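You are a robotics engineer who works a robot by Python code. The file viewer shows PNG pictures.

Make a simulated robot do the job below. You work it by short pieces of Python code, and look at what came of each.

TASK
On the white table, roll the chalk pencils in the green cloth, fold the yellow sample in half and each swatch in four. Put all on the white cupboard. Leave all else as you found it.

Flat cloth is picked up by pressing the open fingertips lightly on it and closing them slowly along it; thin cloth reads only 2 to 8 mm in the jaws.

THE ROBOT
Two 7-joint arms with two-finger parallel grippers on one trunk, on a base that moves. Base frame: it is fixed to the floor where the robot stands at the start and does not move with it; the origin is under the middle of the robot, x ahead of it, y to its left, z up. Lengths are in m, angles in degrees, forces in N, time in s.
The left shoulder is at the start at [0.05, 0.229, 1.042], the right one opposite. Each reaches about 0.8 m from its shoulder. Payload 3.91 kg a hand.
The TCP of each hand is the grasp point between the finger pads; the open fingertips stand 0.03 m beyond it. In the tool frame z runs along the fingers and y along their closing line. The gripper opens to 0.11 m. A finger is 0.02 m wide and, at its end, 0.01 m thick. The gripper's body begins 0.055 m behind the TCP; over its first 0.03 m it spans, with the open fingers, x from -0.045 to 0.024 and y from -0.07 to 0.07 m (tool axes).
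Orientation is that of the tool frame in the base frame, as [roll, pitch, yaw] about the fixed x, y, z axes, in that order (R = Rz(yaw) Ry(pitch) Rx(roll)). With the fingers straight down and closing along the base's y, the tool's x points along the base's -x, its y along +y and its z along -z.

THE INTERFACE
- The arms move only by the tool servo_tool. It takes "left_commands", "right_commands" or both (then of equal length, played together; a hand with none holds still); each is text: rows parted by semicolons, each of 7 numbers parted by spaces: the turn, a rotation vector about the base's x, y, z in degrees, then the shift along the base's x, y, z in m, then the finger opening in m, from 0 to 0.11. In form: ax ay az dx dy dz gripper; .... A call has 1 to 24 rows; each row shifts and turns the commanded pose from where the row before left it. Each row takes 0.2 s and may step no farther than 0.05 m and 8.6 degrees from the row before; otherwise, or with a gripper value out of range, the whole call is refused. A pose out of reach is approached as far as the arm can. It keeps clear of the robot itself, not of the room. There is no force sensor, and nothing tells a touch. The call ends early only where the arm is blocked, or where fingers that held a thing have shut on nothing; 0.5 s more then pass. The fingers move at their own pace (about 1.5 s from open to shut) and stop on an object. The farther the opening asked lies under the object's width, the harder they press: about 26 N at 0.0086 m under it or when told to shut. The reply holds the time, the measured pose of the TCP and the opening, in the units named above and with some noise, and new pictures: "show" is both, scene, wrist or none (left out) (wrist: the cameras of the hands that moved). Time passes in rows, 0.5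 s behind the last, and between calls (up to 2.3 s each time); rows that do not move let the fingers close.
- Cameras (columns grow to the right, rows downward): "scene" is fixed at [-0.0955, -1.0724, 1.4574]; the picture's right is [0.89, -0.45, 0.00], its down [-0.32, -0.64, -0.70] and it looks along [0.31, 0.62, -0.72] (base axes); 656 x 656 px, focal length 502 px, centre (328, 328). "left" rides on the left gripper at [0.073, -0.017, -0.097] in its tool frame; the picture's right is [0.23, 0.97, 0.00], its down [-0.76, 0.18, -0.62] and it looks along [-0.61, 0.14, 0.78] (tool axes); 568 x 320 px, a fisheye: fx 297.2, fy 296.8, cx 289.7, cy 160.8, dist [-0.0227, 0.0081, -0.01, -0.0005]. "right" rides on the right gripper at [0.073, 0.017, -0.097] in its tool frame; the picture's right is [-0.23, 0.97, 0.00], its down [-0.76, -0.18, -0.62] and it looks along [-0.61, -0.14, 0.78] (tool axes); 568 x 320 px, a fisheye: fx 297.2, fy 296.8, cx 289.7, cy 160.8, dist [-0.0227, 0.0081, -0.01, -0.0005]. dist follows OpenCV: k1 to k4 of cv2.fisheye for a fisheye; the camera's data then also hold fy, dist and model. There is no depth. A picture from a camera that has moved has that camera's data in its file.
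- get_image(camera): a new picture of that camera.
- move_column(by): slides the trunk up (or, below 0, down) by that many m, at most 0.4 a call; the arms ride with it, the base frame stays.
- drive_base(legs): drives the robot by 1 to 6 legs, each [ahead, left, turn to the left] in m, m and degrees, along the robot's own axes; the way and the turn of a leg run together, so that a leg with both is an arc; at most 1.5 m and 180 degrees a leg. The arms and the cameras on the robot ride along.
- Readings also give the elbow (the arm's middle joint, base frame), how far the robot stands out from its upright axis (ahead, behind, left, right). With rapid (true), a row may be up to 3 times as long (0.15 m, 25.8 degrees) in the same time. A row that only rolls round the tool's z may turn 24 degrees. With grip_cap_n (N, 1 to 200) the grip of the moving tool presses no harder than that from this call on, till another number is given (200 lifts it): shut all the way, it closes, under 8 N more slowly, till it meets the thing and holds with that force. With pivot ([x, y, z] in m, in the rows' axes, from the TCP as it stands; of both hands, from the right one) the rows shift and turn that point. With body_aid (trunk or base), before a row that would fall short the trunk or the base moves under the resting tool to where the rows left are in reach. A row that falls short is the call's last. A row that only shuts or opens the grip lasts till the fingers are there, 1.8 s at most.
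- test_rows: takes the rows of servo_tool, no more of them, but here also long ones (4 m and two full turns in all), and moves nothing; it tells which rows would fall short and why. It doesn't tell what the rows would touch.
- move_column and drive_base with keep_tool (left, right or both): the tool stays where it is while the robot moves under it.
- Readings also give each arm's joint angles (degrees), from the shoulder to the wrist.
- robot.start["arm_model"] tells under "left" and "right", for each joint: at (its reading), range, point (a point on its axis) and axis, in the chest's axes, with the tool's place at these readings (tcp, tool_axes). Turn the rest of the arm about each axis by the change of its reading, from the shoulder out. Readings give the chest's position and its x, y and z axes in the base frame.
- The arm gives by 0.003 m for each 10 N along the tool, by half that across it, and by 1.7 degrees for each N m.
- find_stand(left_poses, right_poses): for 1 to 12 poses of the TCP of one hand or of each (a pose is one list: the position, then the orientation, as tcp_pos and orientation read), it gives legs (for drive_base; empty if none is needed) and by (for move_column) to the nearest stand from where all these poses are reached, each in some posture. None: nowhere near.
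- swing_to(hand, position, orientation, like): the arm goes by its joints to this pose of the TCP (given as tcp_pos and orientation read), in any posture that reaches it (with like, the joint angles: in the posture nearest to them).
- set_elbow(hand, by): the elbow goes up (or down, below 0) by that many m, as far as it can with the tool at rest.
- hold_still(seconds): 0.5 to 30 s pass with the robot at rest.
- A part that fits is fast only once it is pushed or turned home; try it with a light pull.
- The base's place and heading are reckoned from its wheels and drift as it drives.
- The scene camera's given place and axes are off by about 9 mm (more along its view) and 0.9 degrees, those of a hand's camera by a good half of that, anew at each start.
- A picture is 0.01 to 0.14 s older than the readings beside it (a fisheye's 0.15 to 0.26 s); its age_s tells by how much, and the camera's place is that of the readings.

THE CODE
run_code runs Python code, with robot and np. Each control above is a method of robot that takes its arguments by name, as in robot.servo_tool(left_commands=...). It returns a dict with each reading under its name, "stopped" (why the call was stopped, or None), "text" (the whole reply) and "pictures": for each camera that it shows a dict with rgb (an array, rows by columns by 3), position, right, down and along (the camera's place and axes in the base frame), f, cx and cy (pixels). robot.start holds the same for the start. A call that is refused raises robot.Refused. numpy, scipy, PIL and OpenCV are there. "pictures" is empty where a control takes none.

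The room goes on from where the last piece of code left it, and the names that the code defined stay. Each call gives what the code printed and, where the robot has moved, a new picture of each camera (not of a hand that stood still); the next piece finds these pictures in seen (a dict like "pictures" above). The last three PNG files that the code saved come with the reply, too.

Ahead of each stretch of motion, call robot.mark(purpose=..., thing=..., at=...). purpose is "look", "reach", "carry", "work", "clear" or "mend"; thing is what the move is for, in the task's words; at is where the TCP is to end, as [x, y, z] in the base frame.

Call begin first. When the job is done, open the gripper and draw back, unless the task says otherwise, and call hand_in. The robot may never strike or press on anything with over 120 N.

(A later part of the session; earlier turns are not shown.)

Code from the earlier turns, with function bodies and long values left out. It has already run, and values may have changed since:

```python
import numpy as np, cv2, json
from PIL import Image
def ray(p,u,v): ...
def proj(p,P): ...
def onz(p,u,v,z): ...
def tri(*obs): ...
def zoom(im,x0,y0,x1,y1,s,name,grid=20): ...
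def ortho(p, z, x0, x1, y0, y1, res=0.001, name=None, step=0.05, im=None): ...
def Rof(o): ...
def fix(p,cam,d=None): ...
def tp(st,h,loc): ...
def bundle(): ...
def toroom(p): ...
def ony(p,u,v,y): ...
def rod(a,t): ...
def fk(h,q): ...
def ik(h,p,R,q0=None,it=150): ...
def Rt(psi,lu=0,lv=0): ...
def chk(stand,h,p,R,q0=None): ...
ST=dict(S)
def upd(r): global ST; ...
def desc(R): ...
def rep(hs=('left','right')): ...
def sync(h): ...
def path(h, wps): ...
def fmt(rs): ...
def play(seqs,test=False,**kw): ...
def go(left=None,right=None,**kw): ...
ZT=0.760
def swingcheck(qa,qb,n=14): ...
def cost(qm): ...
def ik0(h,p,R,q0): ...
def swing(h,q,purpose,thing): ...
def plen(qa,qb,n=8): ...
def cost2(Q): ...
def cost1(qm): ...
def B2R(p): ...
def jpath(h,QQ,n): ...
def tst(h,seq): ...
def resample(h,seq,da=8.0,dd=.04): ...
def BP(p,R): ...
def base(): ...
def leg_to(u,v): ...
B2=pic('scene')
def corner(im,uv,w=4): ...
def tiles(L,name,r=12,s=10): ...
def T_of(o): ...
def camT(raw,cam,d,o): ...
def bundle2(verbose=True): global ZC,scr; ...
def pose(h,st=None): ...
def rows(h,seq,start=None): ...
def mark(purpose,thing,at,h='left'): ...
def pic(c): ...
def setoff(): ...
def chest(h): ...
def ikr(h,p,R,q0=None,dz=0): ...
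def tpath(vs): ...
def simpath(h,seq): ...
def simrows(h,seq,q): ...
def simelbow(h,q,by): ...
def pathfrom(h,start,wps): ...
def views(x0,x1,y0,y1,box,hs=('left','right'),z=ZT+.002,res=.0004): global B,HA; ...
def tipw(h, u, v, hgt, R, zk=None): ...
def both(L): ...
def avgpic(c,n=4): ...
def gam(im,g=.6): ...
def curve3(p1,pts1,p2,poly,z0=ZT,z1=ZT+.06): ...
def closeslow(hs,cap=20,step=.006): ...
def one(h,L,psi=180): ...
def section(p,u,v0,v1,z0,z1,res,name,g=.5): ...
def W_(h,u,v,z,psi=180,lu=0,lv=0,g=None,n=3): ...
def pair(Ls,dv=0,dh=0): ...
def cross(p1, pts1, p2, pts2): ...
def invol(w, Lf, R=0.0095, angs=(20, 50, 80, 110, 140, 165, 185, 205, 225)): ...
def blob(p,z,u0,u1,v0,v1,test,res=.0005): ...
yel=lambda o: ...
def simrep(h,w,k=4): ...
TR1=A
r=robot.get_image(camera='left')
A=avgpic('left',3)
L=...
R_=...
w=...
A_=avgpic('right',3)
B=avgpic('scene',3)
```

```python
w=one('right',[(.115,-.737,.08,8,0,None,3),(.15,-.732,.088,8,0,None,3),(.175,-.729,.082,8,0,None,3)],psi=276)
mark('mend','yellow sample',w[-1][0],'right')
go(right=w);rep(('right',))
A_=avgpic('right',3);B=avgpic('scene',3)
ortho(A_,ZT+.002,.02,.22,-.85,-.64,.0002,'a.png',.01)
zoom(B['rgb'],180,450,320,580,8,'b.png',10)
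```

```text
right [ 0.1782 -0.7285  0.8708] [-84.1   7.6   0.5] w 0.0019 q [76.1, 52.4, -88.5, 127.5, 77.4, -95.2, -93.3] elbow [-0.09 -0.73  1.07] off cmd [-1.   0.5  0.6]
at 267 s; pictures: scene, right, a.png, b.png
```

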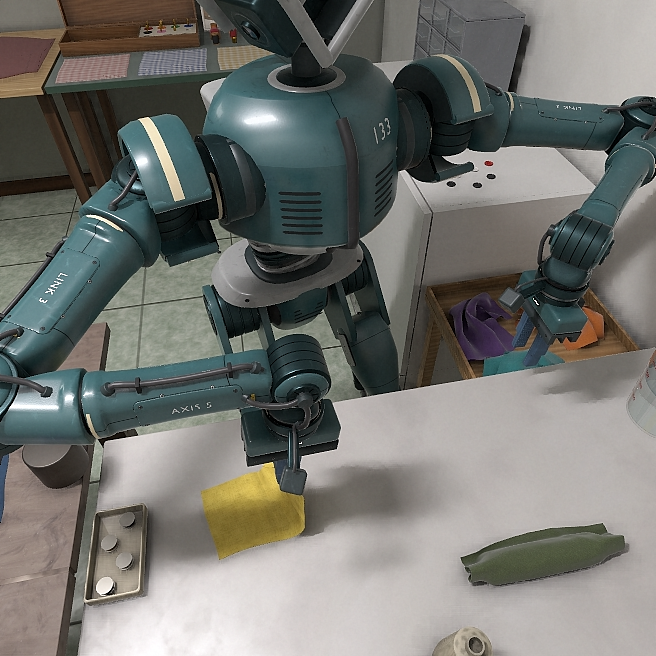

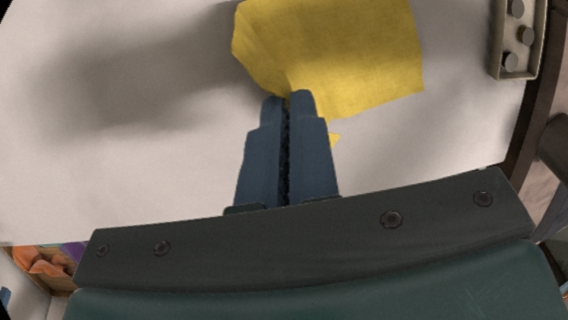

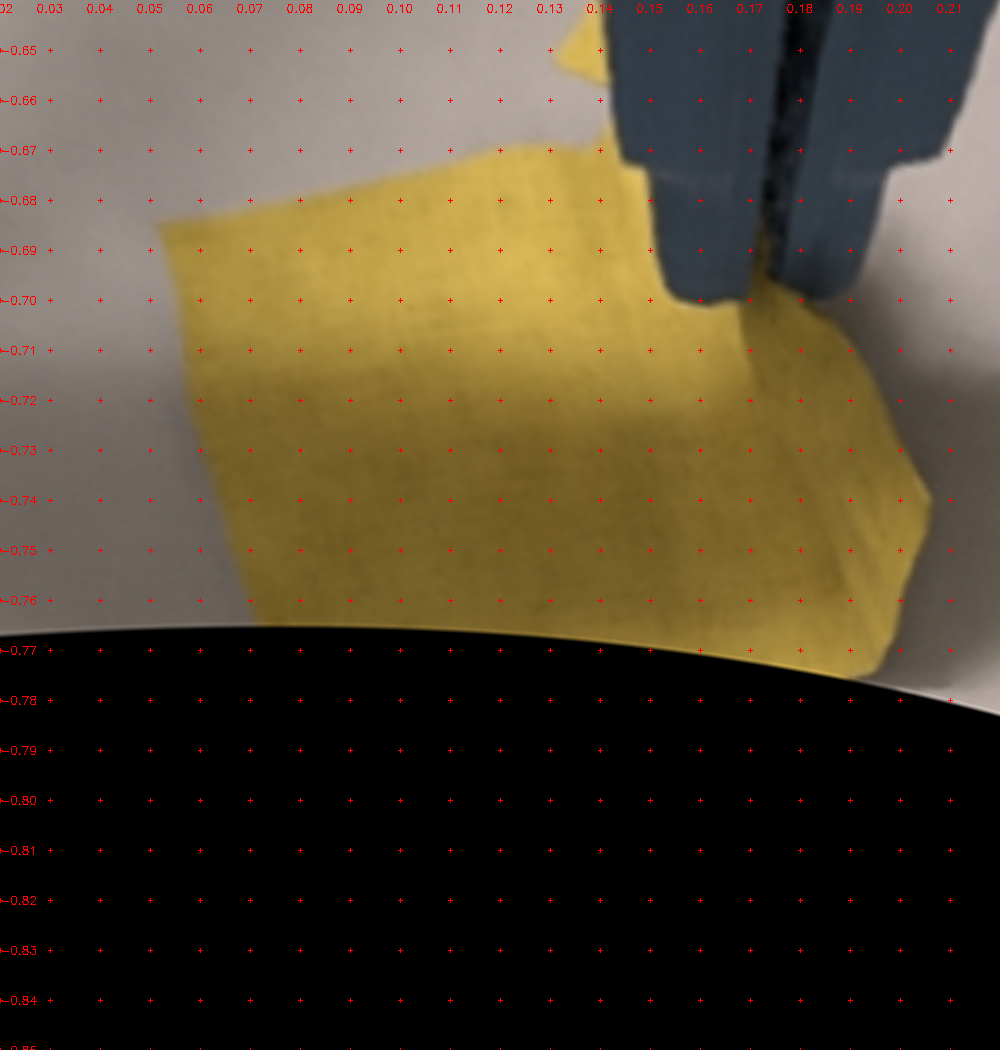

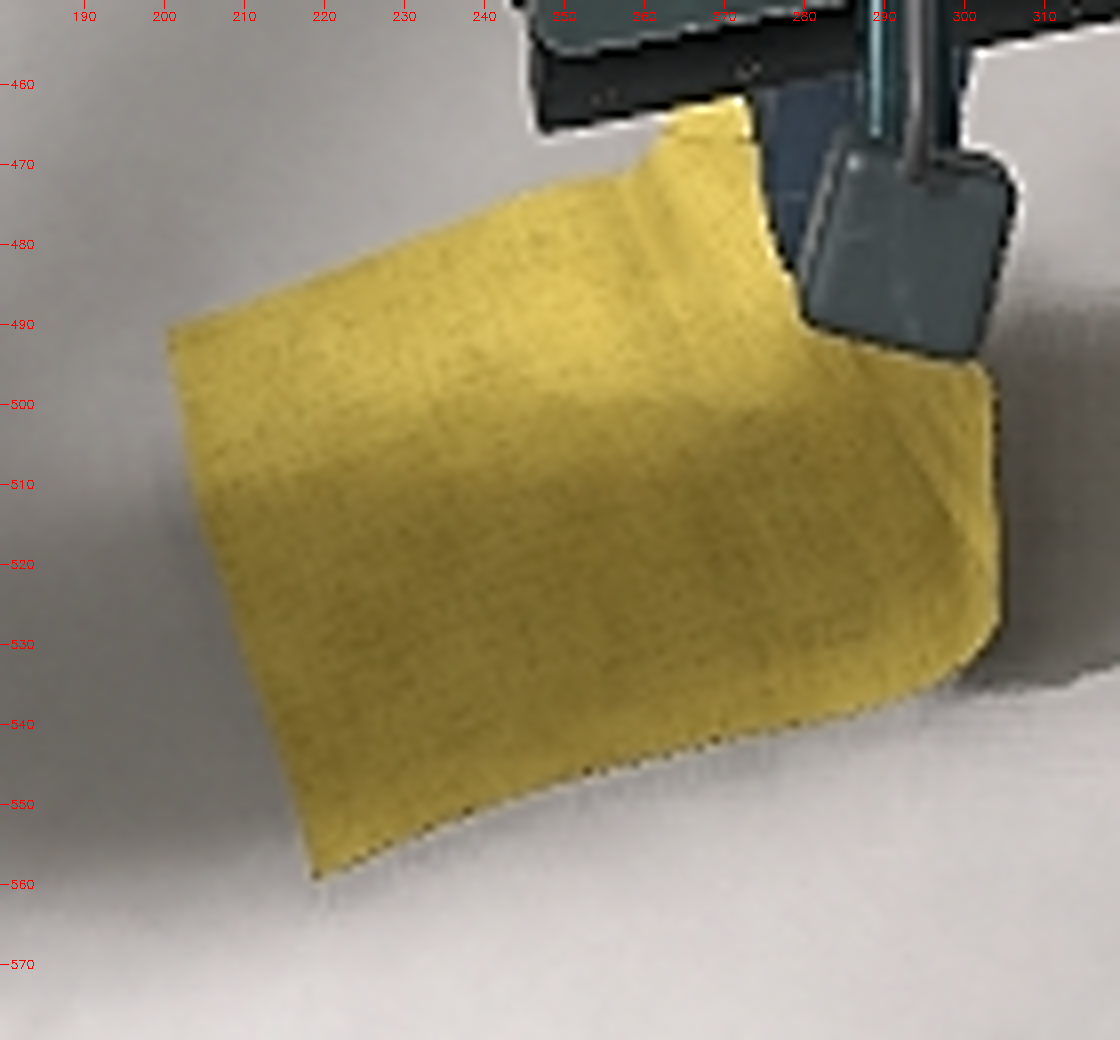

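```python
c1=onz(B,200.5,490.5,.761);c2=onz(B,218.7,559.5,.761);print(c1,c2,np.degrees(np.arctan2(*(c1-c2)[1::-1])))
w=one('right',[(.155,-.719,.074,2,0,None,3),(.122,-.724,.056,-6,0,None,3),(.099,-.728,.028,-14,0,None,4)],psi=281)
mark('work','yellow sample',w[-1][0],'right')
go(right=w);rep(('right',))
A_=avgpic('right',3);B=avgpic('scene',3)
ortho(A_,ZT+.003,.02,.22,-.83,-.64,.0002,'a.png',.01)
ortho(B,ZT+.003,.02,.22,-.83,-.64,.0002,'b.png',.01)
```

```text
[ 0.0505 -0.6875  0.761 ] [ 0.0732 -0.7929  0.761 ] 102.16357076655807
right [ 0.0912 -0.7283  0.8161] [-79.1 -14.1   0.2] w 0.0019 q [63.4, 83.0, -90.0, 129.9, 75.9, -59.2, -126.0] elbow [-0.2  -0.61  1.1 ] off cmd [-0.5 -0.3  0.5]
at 270 s; pictures: scene, right, a.png, b.png
```

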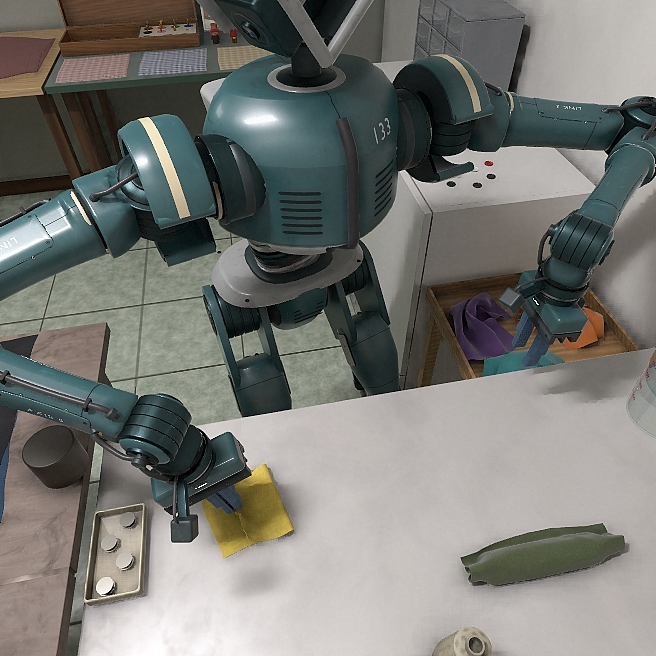

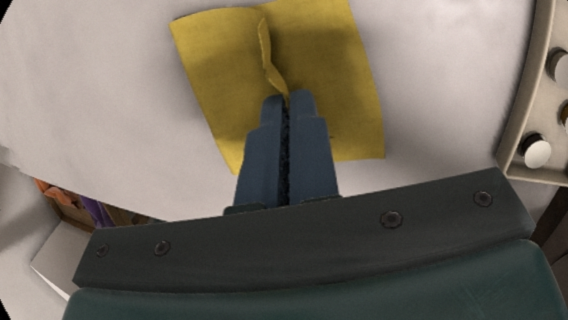

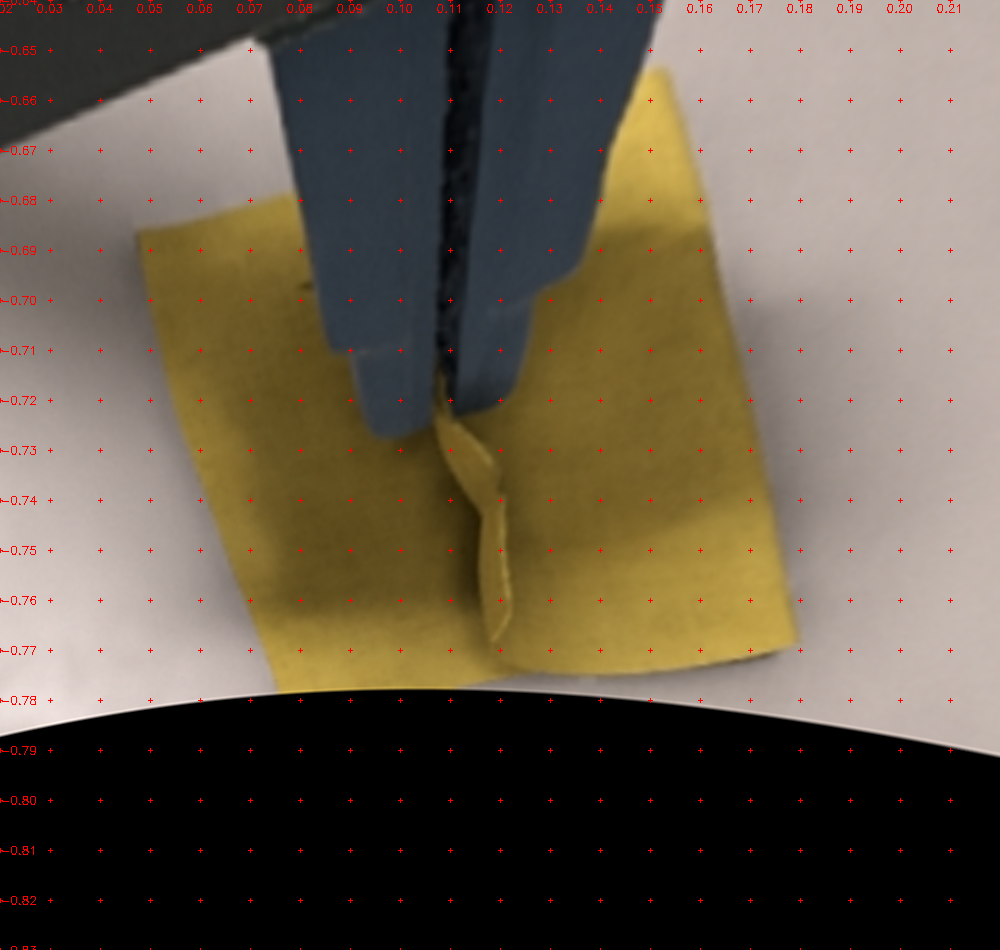

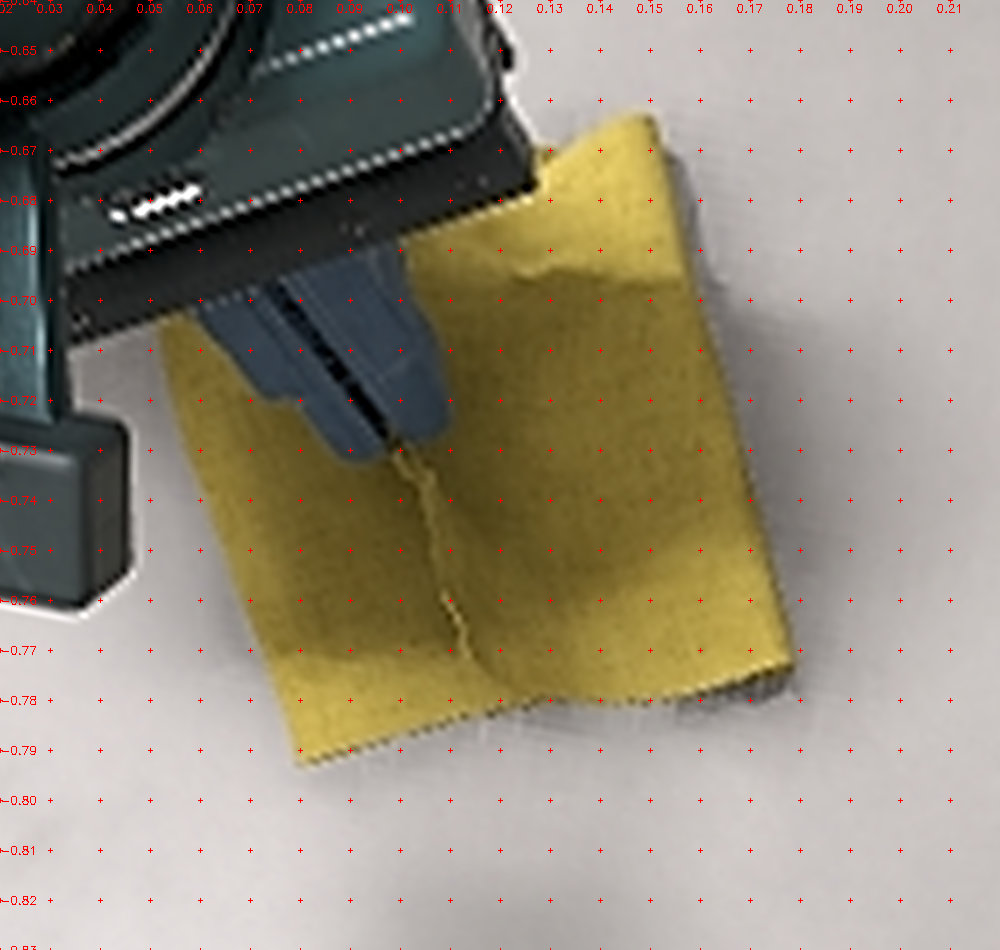

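```python
w=one('right',[(.088,-.7305,.025,-20,0,None,2),(.079,-.7325,.02,-26,0,None,3)],psi=281)
mark('work','yellow sample',w[-1][0],'right')
go(right=w);rep(('right',))
A_=avgpic('right',3);B=avgpic('scene',3)
ortho(A_,ZT+.003,.02,.22,-.83,-.64,.0002,'a.png',.01)
ortho(B,ZT+.003,.02,.22,-.83,-.64,.0002,'b.png',.01)
```

```text
right [ 0.0656 -0.7329  0.8059] [-79.  -26.2   0.3] w 0.0019 q [59.5, 91.0, -92.0, 124.4, 91.7, -43.2, -148.5] elbow [-0.22 -0.58  1.12] off cmd [-0.2 -0.4  0.5]
at 271 s; pictures: scene, right, a.png, b.png
```

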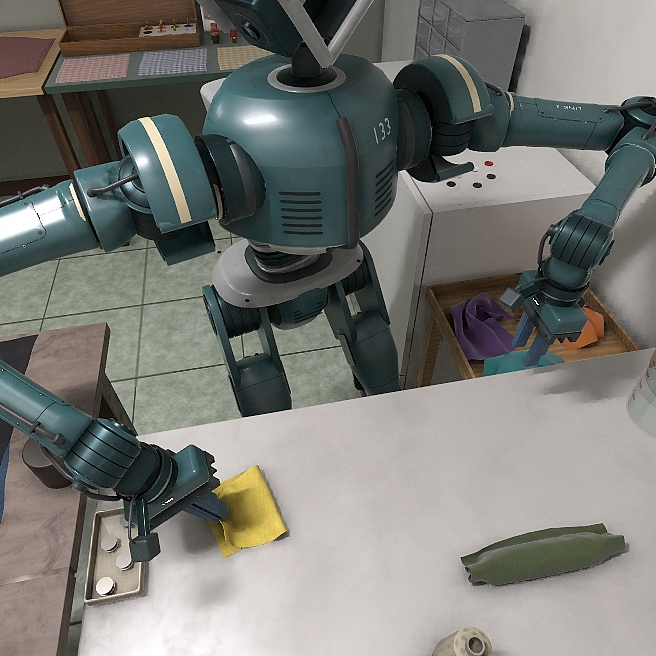

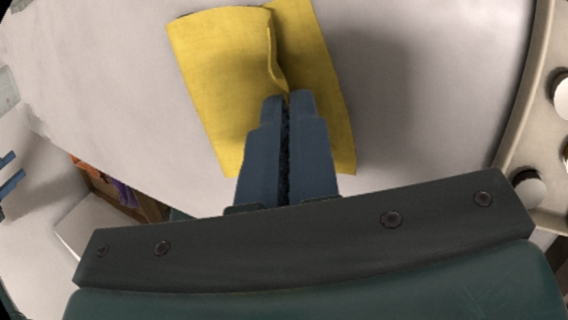

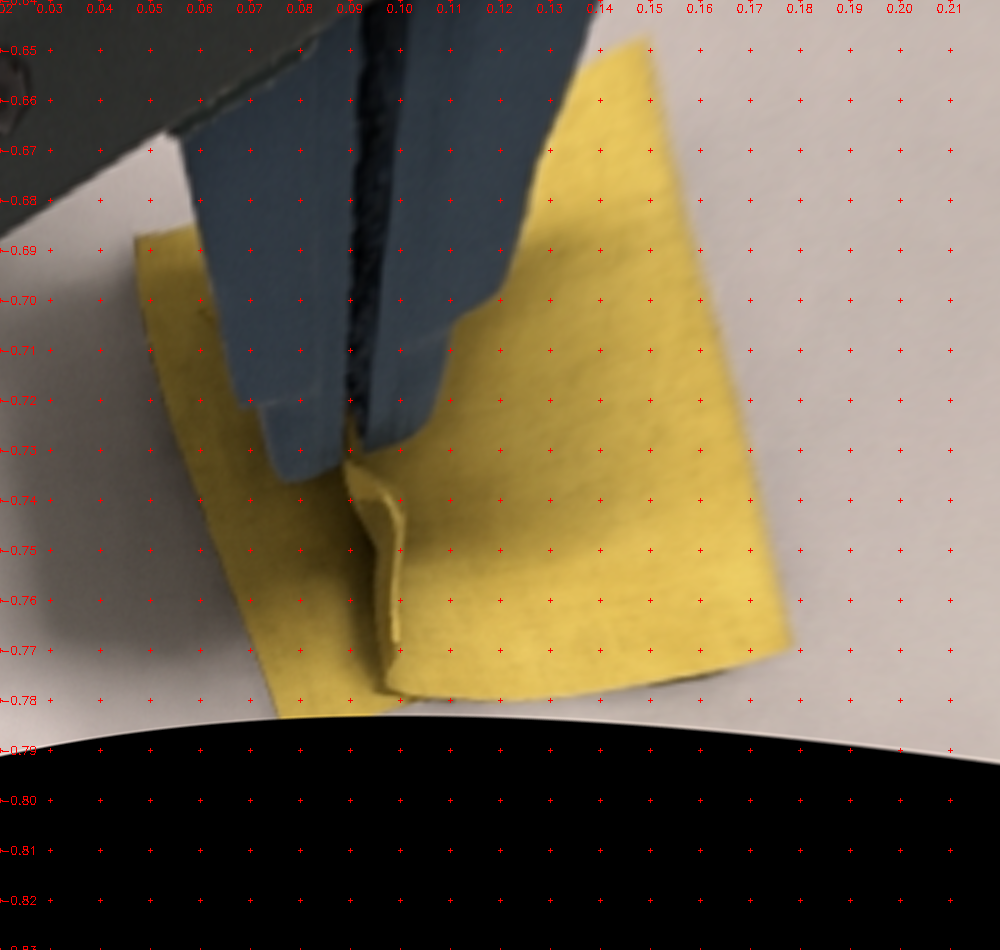

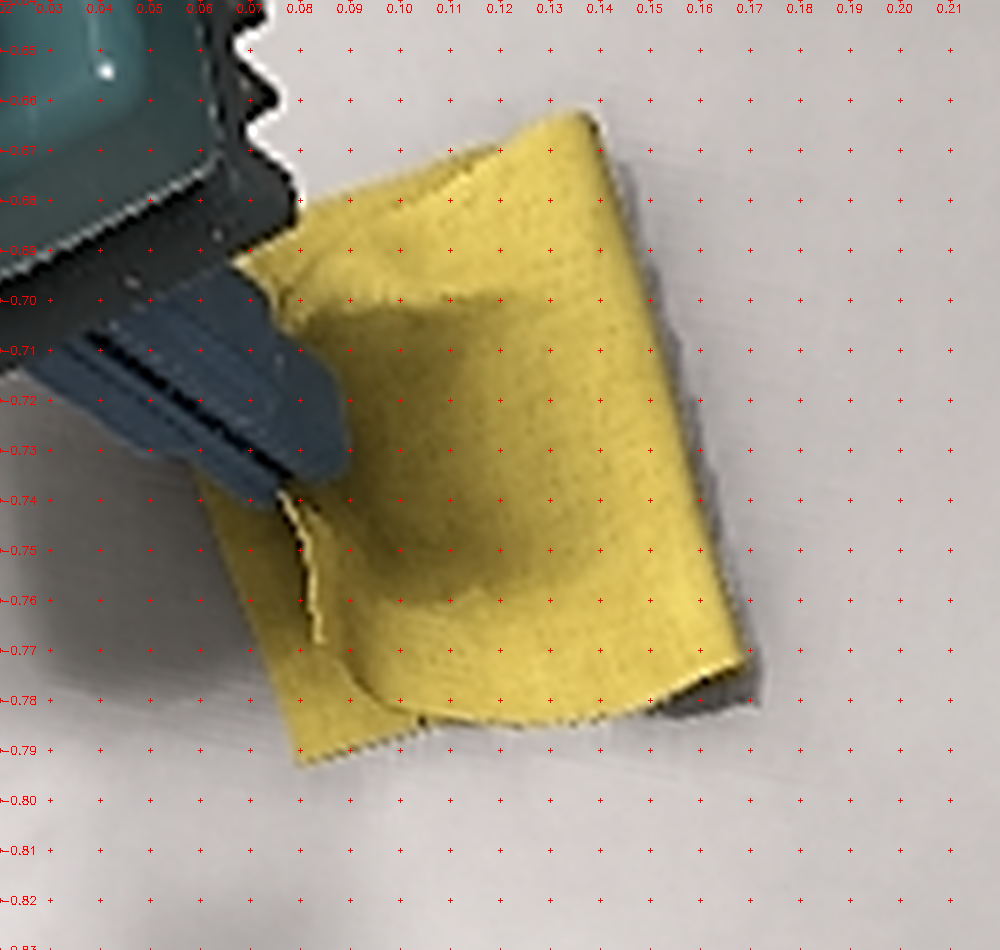

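```python
w=one('right',[(.078,-.7327,.017,-26,0,.014,1),(.062,-.736,.024,-24,0,.016,2),(.066,-.735,.06,-14,0,.016,3)],psi=281)+[W_('right',.17,-.71,.10,psi=232,g=.02,n=7),W_('right',.30,-.68,.11,psi=185,g=.02,n=7)]
mark('clear','yellow sample',w[-1][0],'right')
go(right=w);rep(('right',))
A_=avgpic('right',3);B=avgpic('scene',3);A=avgpic('left',4);TR2=A
ortho(B,ZT+.003,.02,.22,-.83,-.64,.0002,'a.png',.01)
zoom(gam(A['rgb'],.7),300,50,540,270,5,'b.png',10)
zoom(gam(B['rgb'],.7),420,250,656,400,5,'c.png',10)
```

```text
right [ 0.2999 -0.6799  0.8991] [-175.1    0.1    0.3] w 0.0209 q [74.0, 30.5, -81.4, 124.2, 78.5, -98.1, 14.3] elbow [ 0.02 -0.77  1.05] off cmd [-0.1  0.1  0.6]
at 275 s; pictures: scene, right, a.png, b.png, c.png
```

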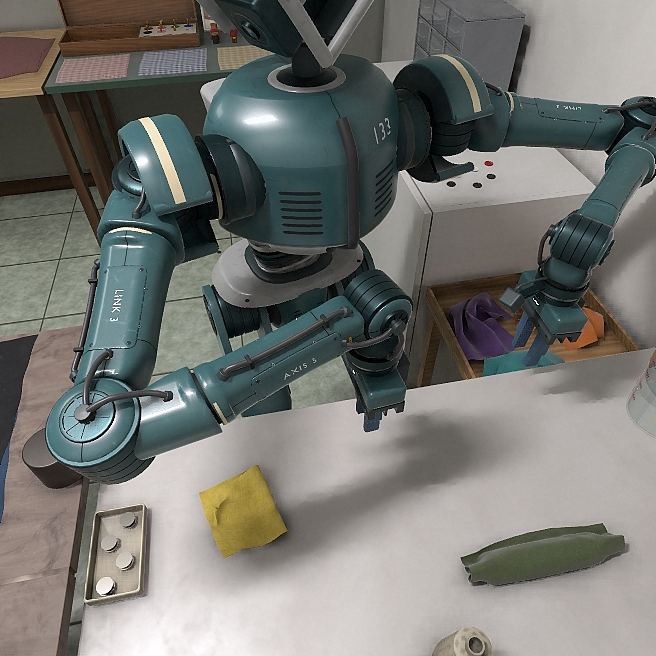

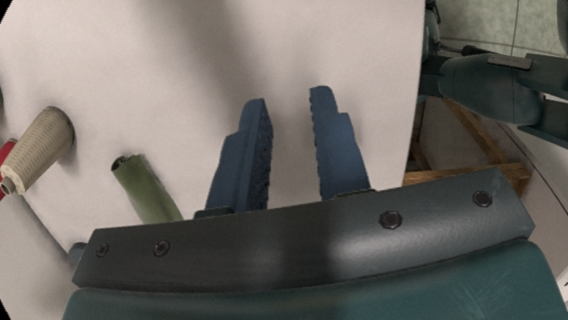

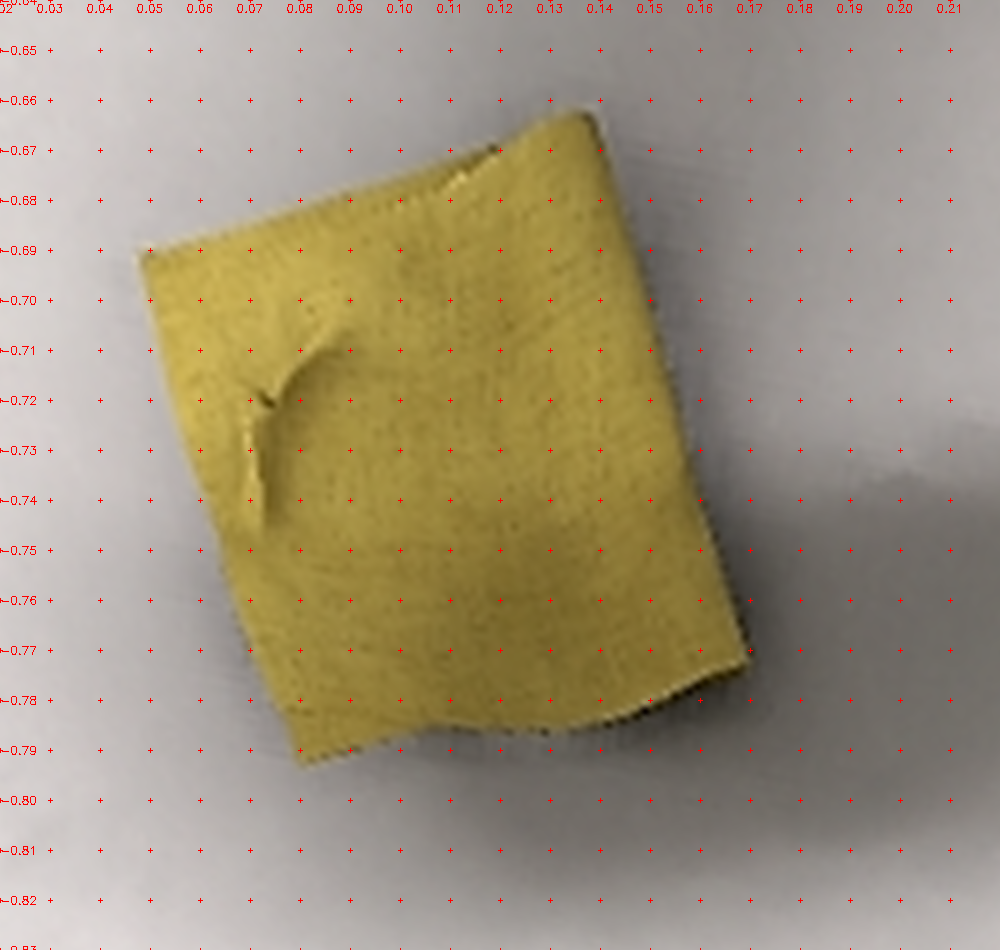

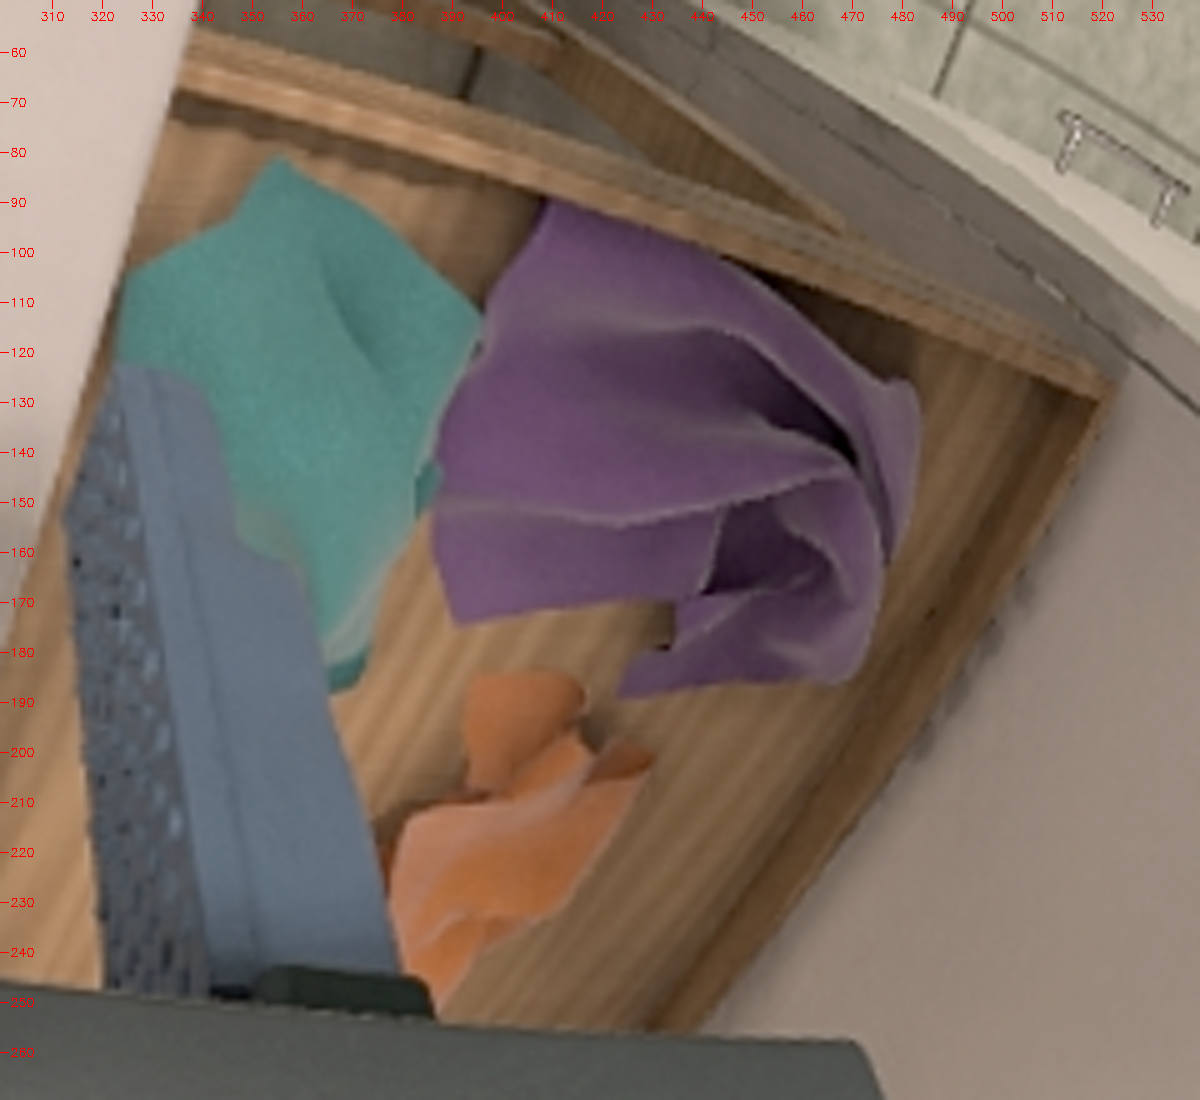

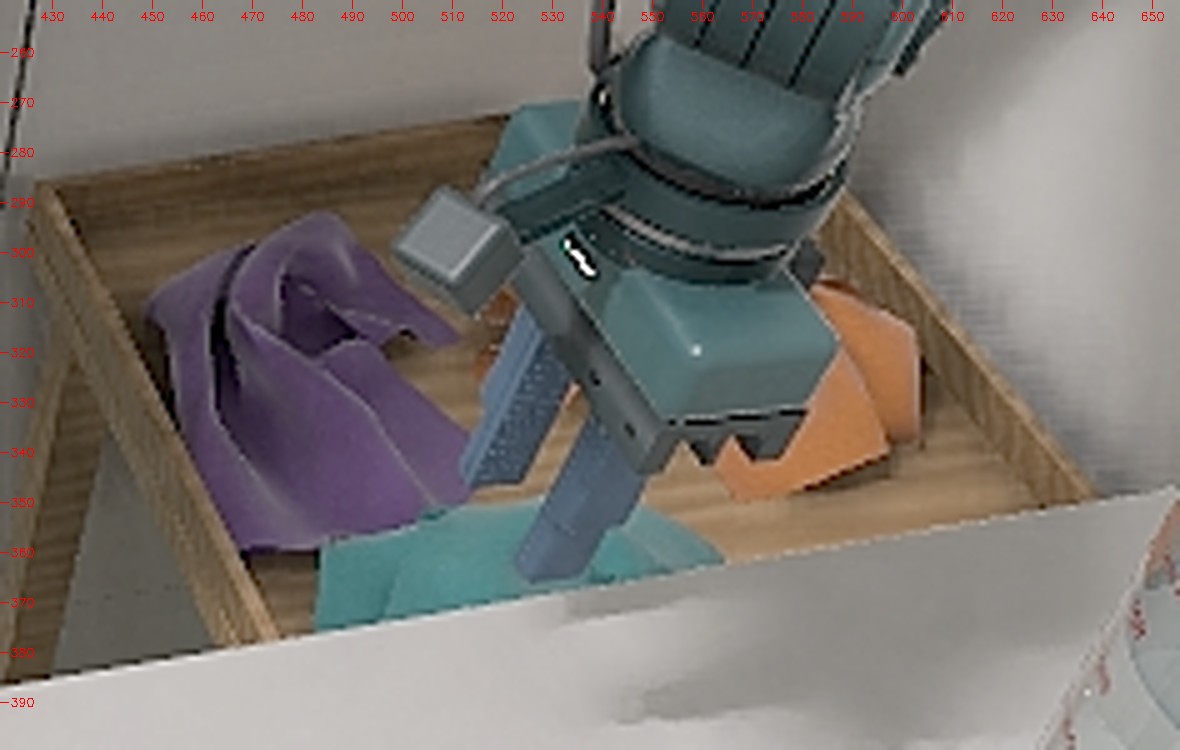

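```python
print('purple c2',tri((TR1,429.5,152.5),(TR2,423.5,189),(B,512,318)))
print('purple c1',tri((TR1,394,134),(TR2,391,174.5)))
print('teal top',tri((TR1,351,25),(TR2,356,80.5)))
print('tray corner',tri((TR1,537,89),(TR2,523,126.5),(B,427,285.5)))
print('orange',tri((TR1,437,168),(TR2,430.5,202)),tri((TR1,397,146),(TR2,393.5,184.5)))
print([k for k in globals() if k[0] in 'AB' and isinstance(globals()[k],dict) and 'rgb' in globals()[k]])
ortho(TR1,.615,.56,.98,-.58,-.18,.0004,'a.png',.02,im=gam(TR1['rgb'],.7))
ortho(robot.start and B2 if 'B2' in globals() else B,.615,.56,.98,-.58,-.18,.0004,'b.png',.02)
```

```text
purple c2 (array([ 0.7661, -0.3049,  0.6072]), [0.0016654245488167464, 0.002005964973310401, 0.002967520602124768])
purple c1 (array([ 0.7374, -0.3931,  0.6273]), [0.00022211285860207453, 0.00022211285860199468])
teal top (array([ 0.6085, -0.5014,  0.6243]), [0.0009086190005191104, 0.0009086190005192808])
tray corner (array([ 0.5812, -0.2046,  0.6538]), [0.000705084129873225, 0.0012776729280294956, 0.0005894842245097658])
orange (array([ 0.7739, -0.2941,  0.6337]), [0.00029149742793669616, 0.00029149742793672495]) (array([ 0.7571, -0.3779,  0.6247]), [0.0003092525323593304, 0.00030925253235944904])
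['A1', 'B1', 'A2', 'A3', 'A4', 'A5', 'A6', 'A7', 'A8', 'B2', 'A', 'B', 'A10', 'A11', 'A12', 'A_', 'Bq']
at 275 s; pictures: a.png, b.png
```

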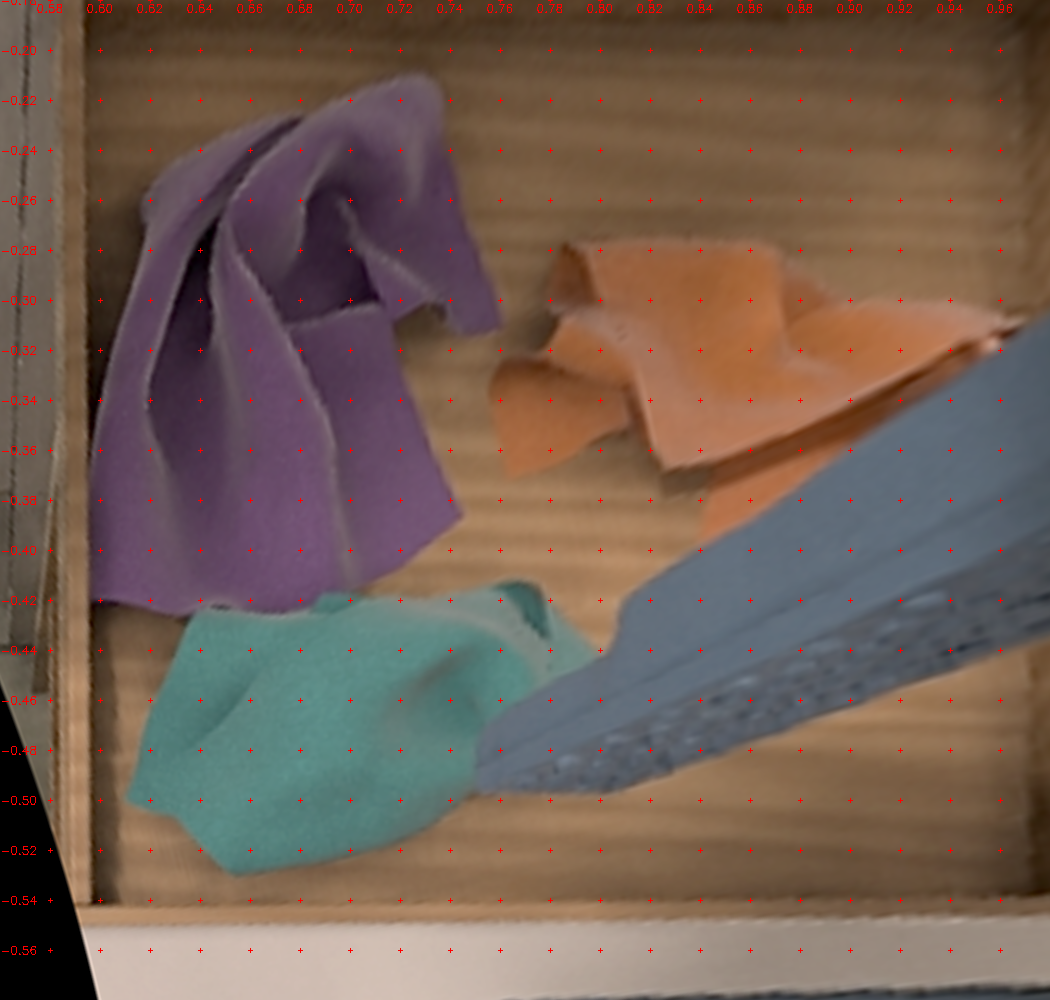

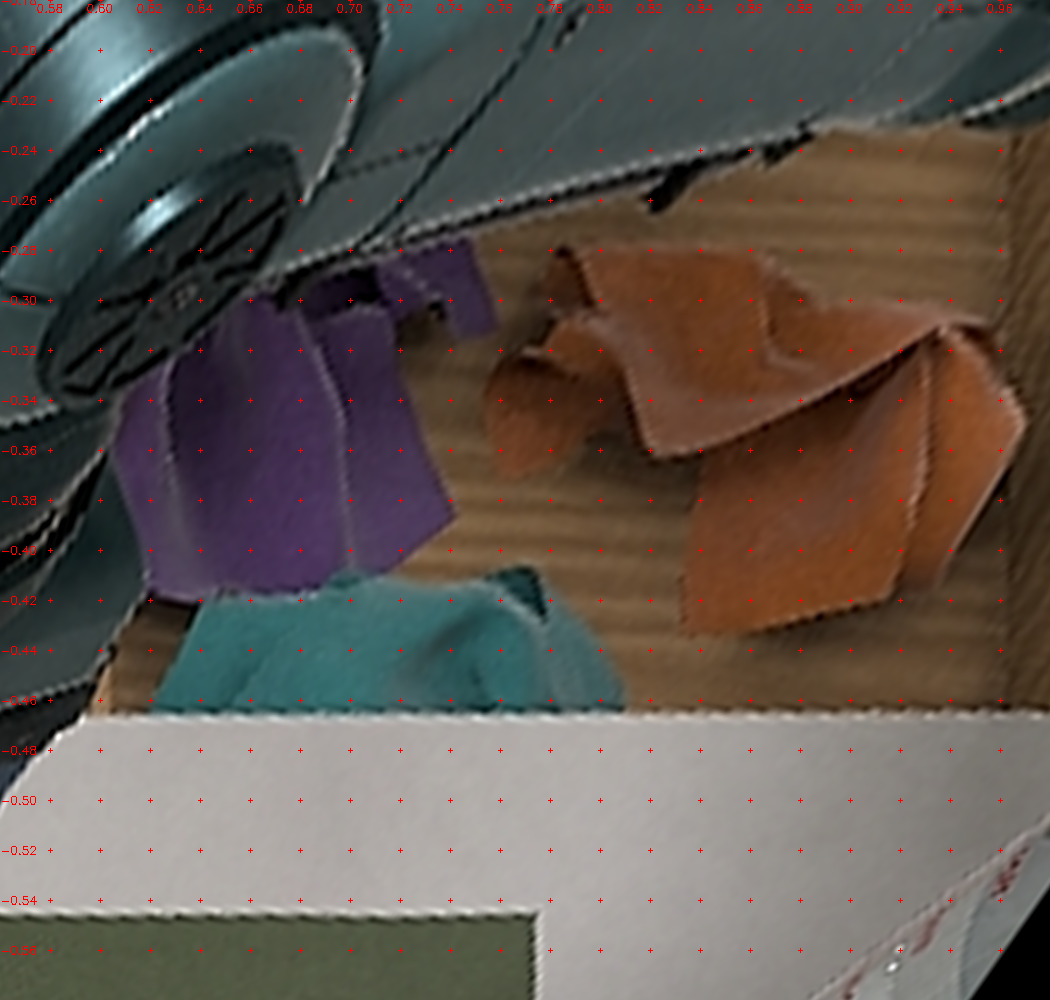

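```python
L=[W_('left',.66,-.52,.05,psi=190,g=.024,n=4),W_('left',.715,-.43,-.01,psi=204,g=.022,n=4),W_('left',.732,-.392,-.085,psi=214,g=.022,n=4)]
go(left=L,test=True);simrep('left',L+[W_('left',.732,-.392,-.147,psi=214,n=3)],2)
```

```text
every row is in reach
left [ 81.  67. -93. 131. -98.  82. -41.] 0.0 [ 0.81 -0.37  1.1 ]
left [  78.   80.  -96.  135. -103.   78.  -44.] 0.0 [ 0.81 -0.3   1.11]
left [  74.   92. -100.  136. -109.   72.  -47.] 0.0 [ 0.8  -0.24  1.12]
left [  69.  101. -105.  134. -113.   63.  -49.] 0.0 [ 0.78 -0.2   1.13]
left [  66.  103. -111.  130. -118.   54.  -46.] 0.0 [ 0.78 -0.19  1.14]
left [  64.  101. -117.  125. -123.   46.  -40.] 0.0 [ 0.78 -0.19  1.13]
left [  62.   94. -123.  118. -128.   38.  -30.] 0.0 [ 0.79 -0.23  1.12]
left [  59.   86. -126.  112. -133.   33.  -23.] 0.0 [ 0.8  -0.26  1.1 ]
left [  59.   86. -126.  112. -133.   33.  -23.] 0.0 [ 0.8  -0.26  1.1 ]
at 275 s; pictures: scene
```

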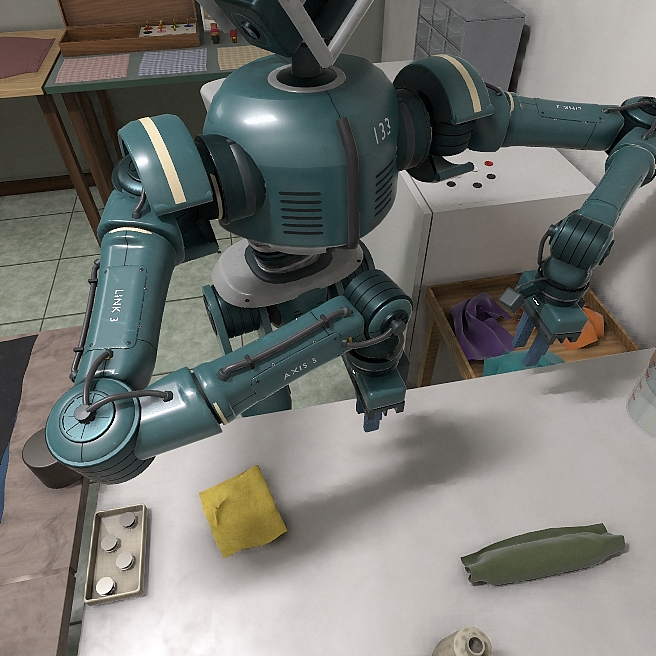

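```python
mark('reach','purple swatch',L[-1][0])
go(left=L[:2]);TR3=avgpic('left',4)
go(left=L[2:]);rep(('left',));TR4=avgpic('left',4);B=avgpic('scene',3)
Image.fromarray(np.vstack([cv2.resize(gam(p['rgb'],.7),None,fx=2,fy=2,interpolation=cv2.INTER_CUBIC) for p in(TR3,TR4)])).save('c.png')
ortho(TR3,.615,.58,.86,-.54,-.26,.0003,'a.png',.02,im=gam(TR3['rgb'],.7))
ortho(TR4,.615,.58,.86,-.54,-.26,.0003,'b.png',.02,im=gam(TR4['rgb'],.7))
```

```text
left [ 0.7327 -0.3922  0.7083] [-146.     0.1   -0.1] w 0.0209 q [62.0, 98.3, -118.7, 122.0, -124.7, 42.3, -35.1] elbow [ 0.8  -0.22  1.13] off cmd [ 0.7 -0.2  1.1]
at 279 s; pictures: scene, left, c.png, a.png, b.png
```

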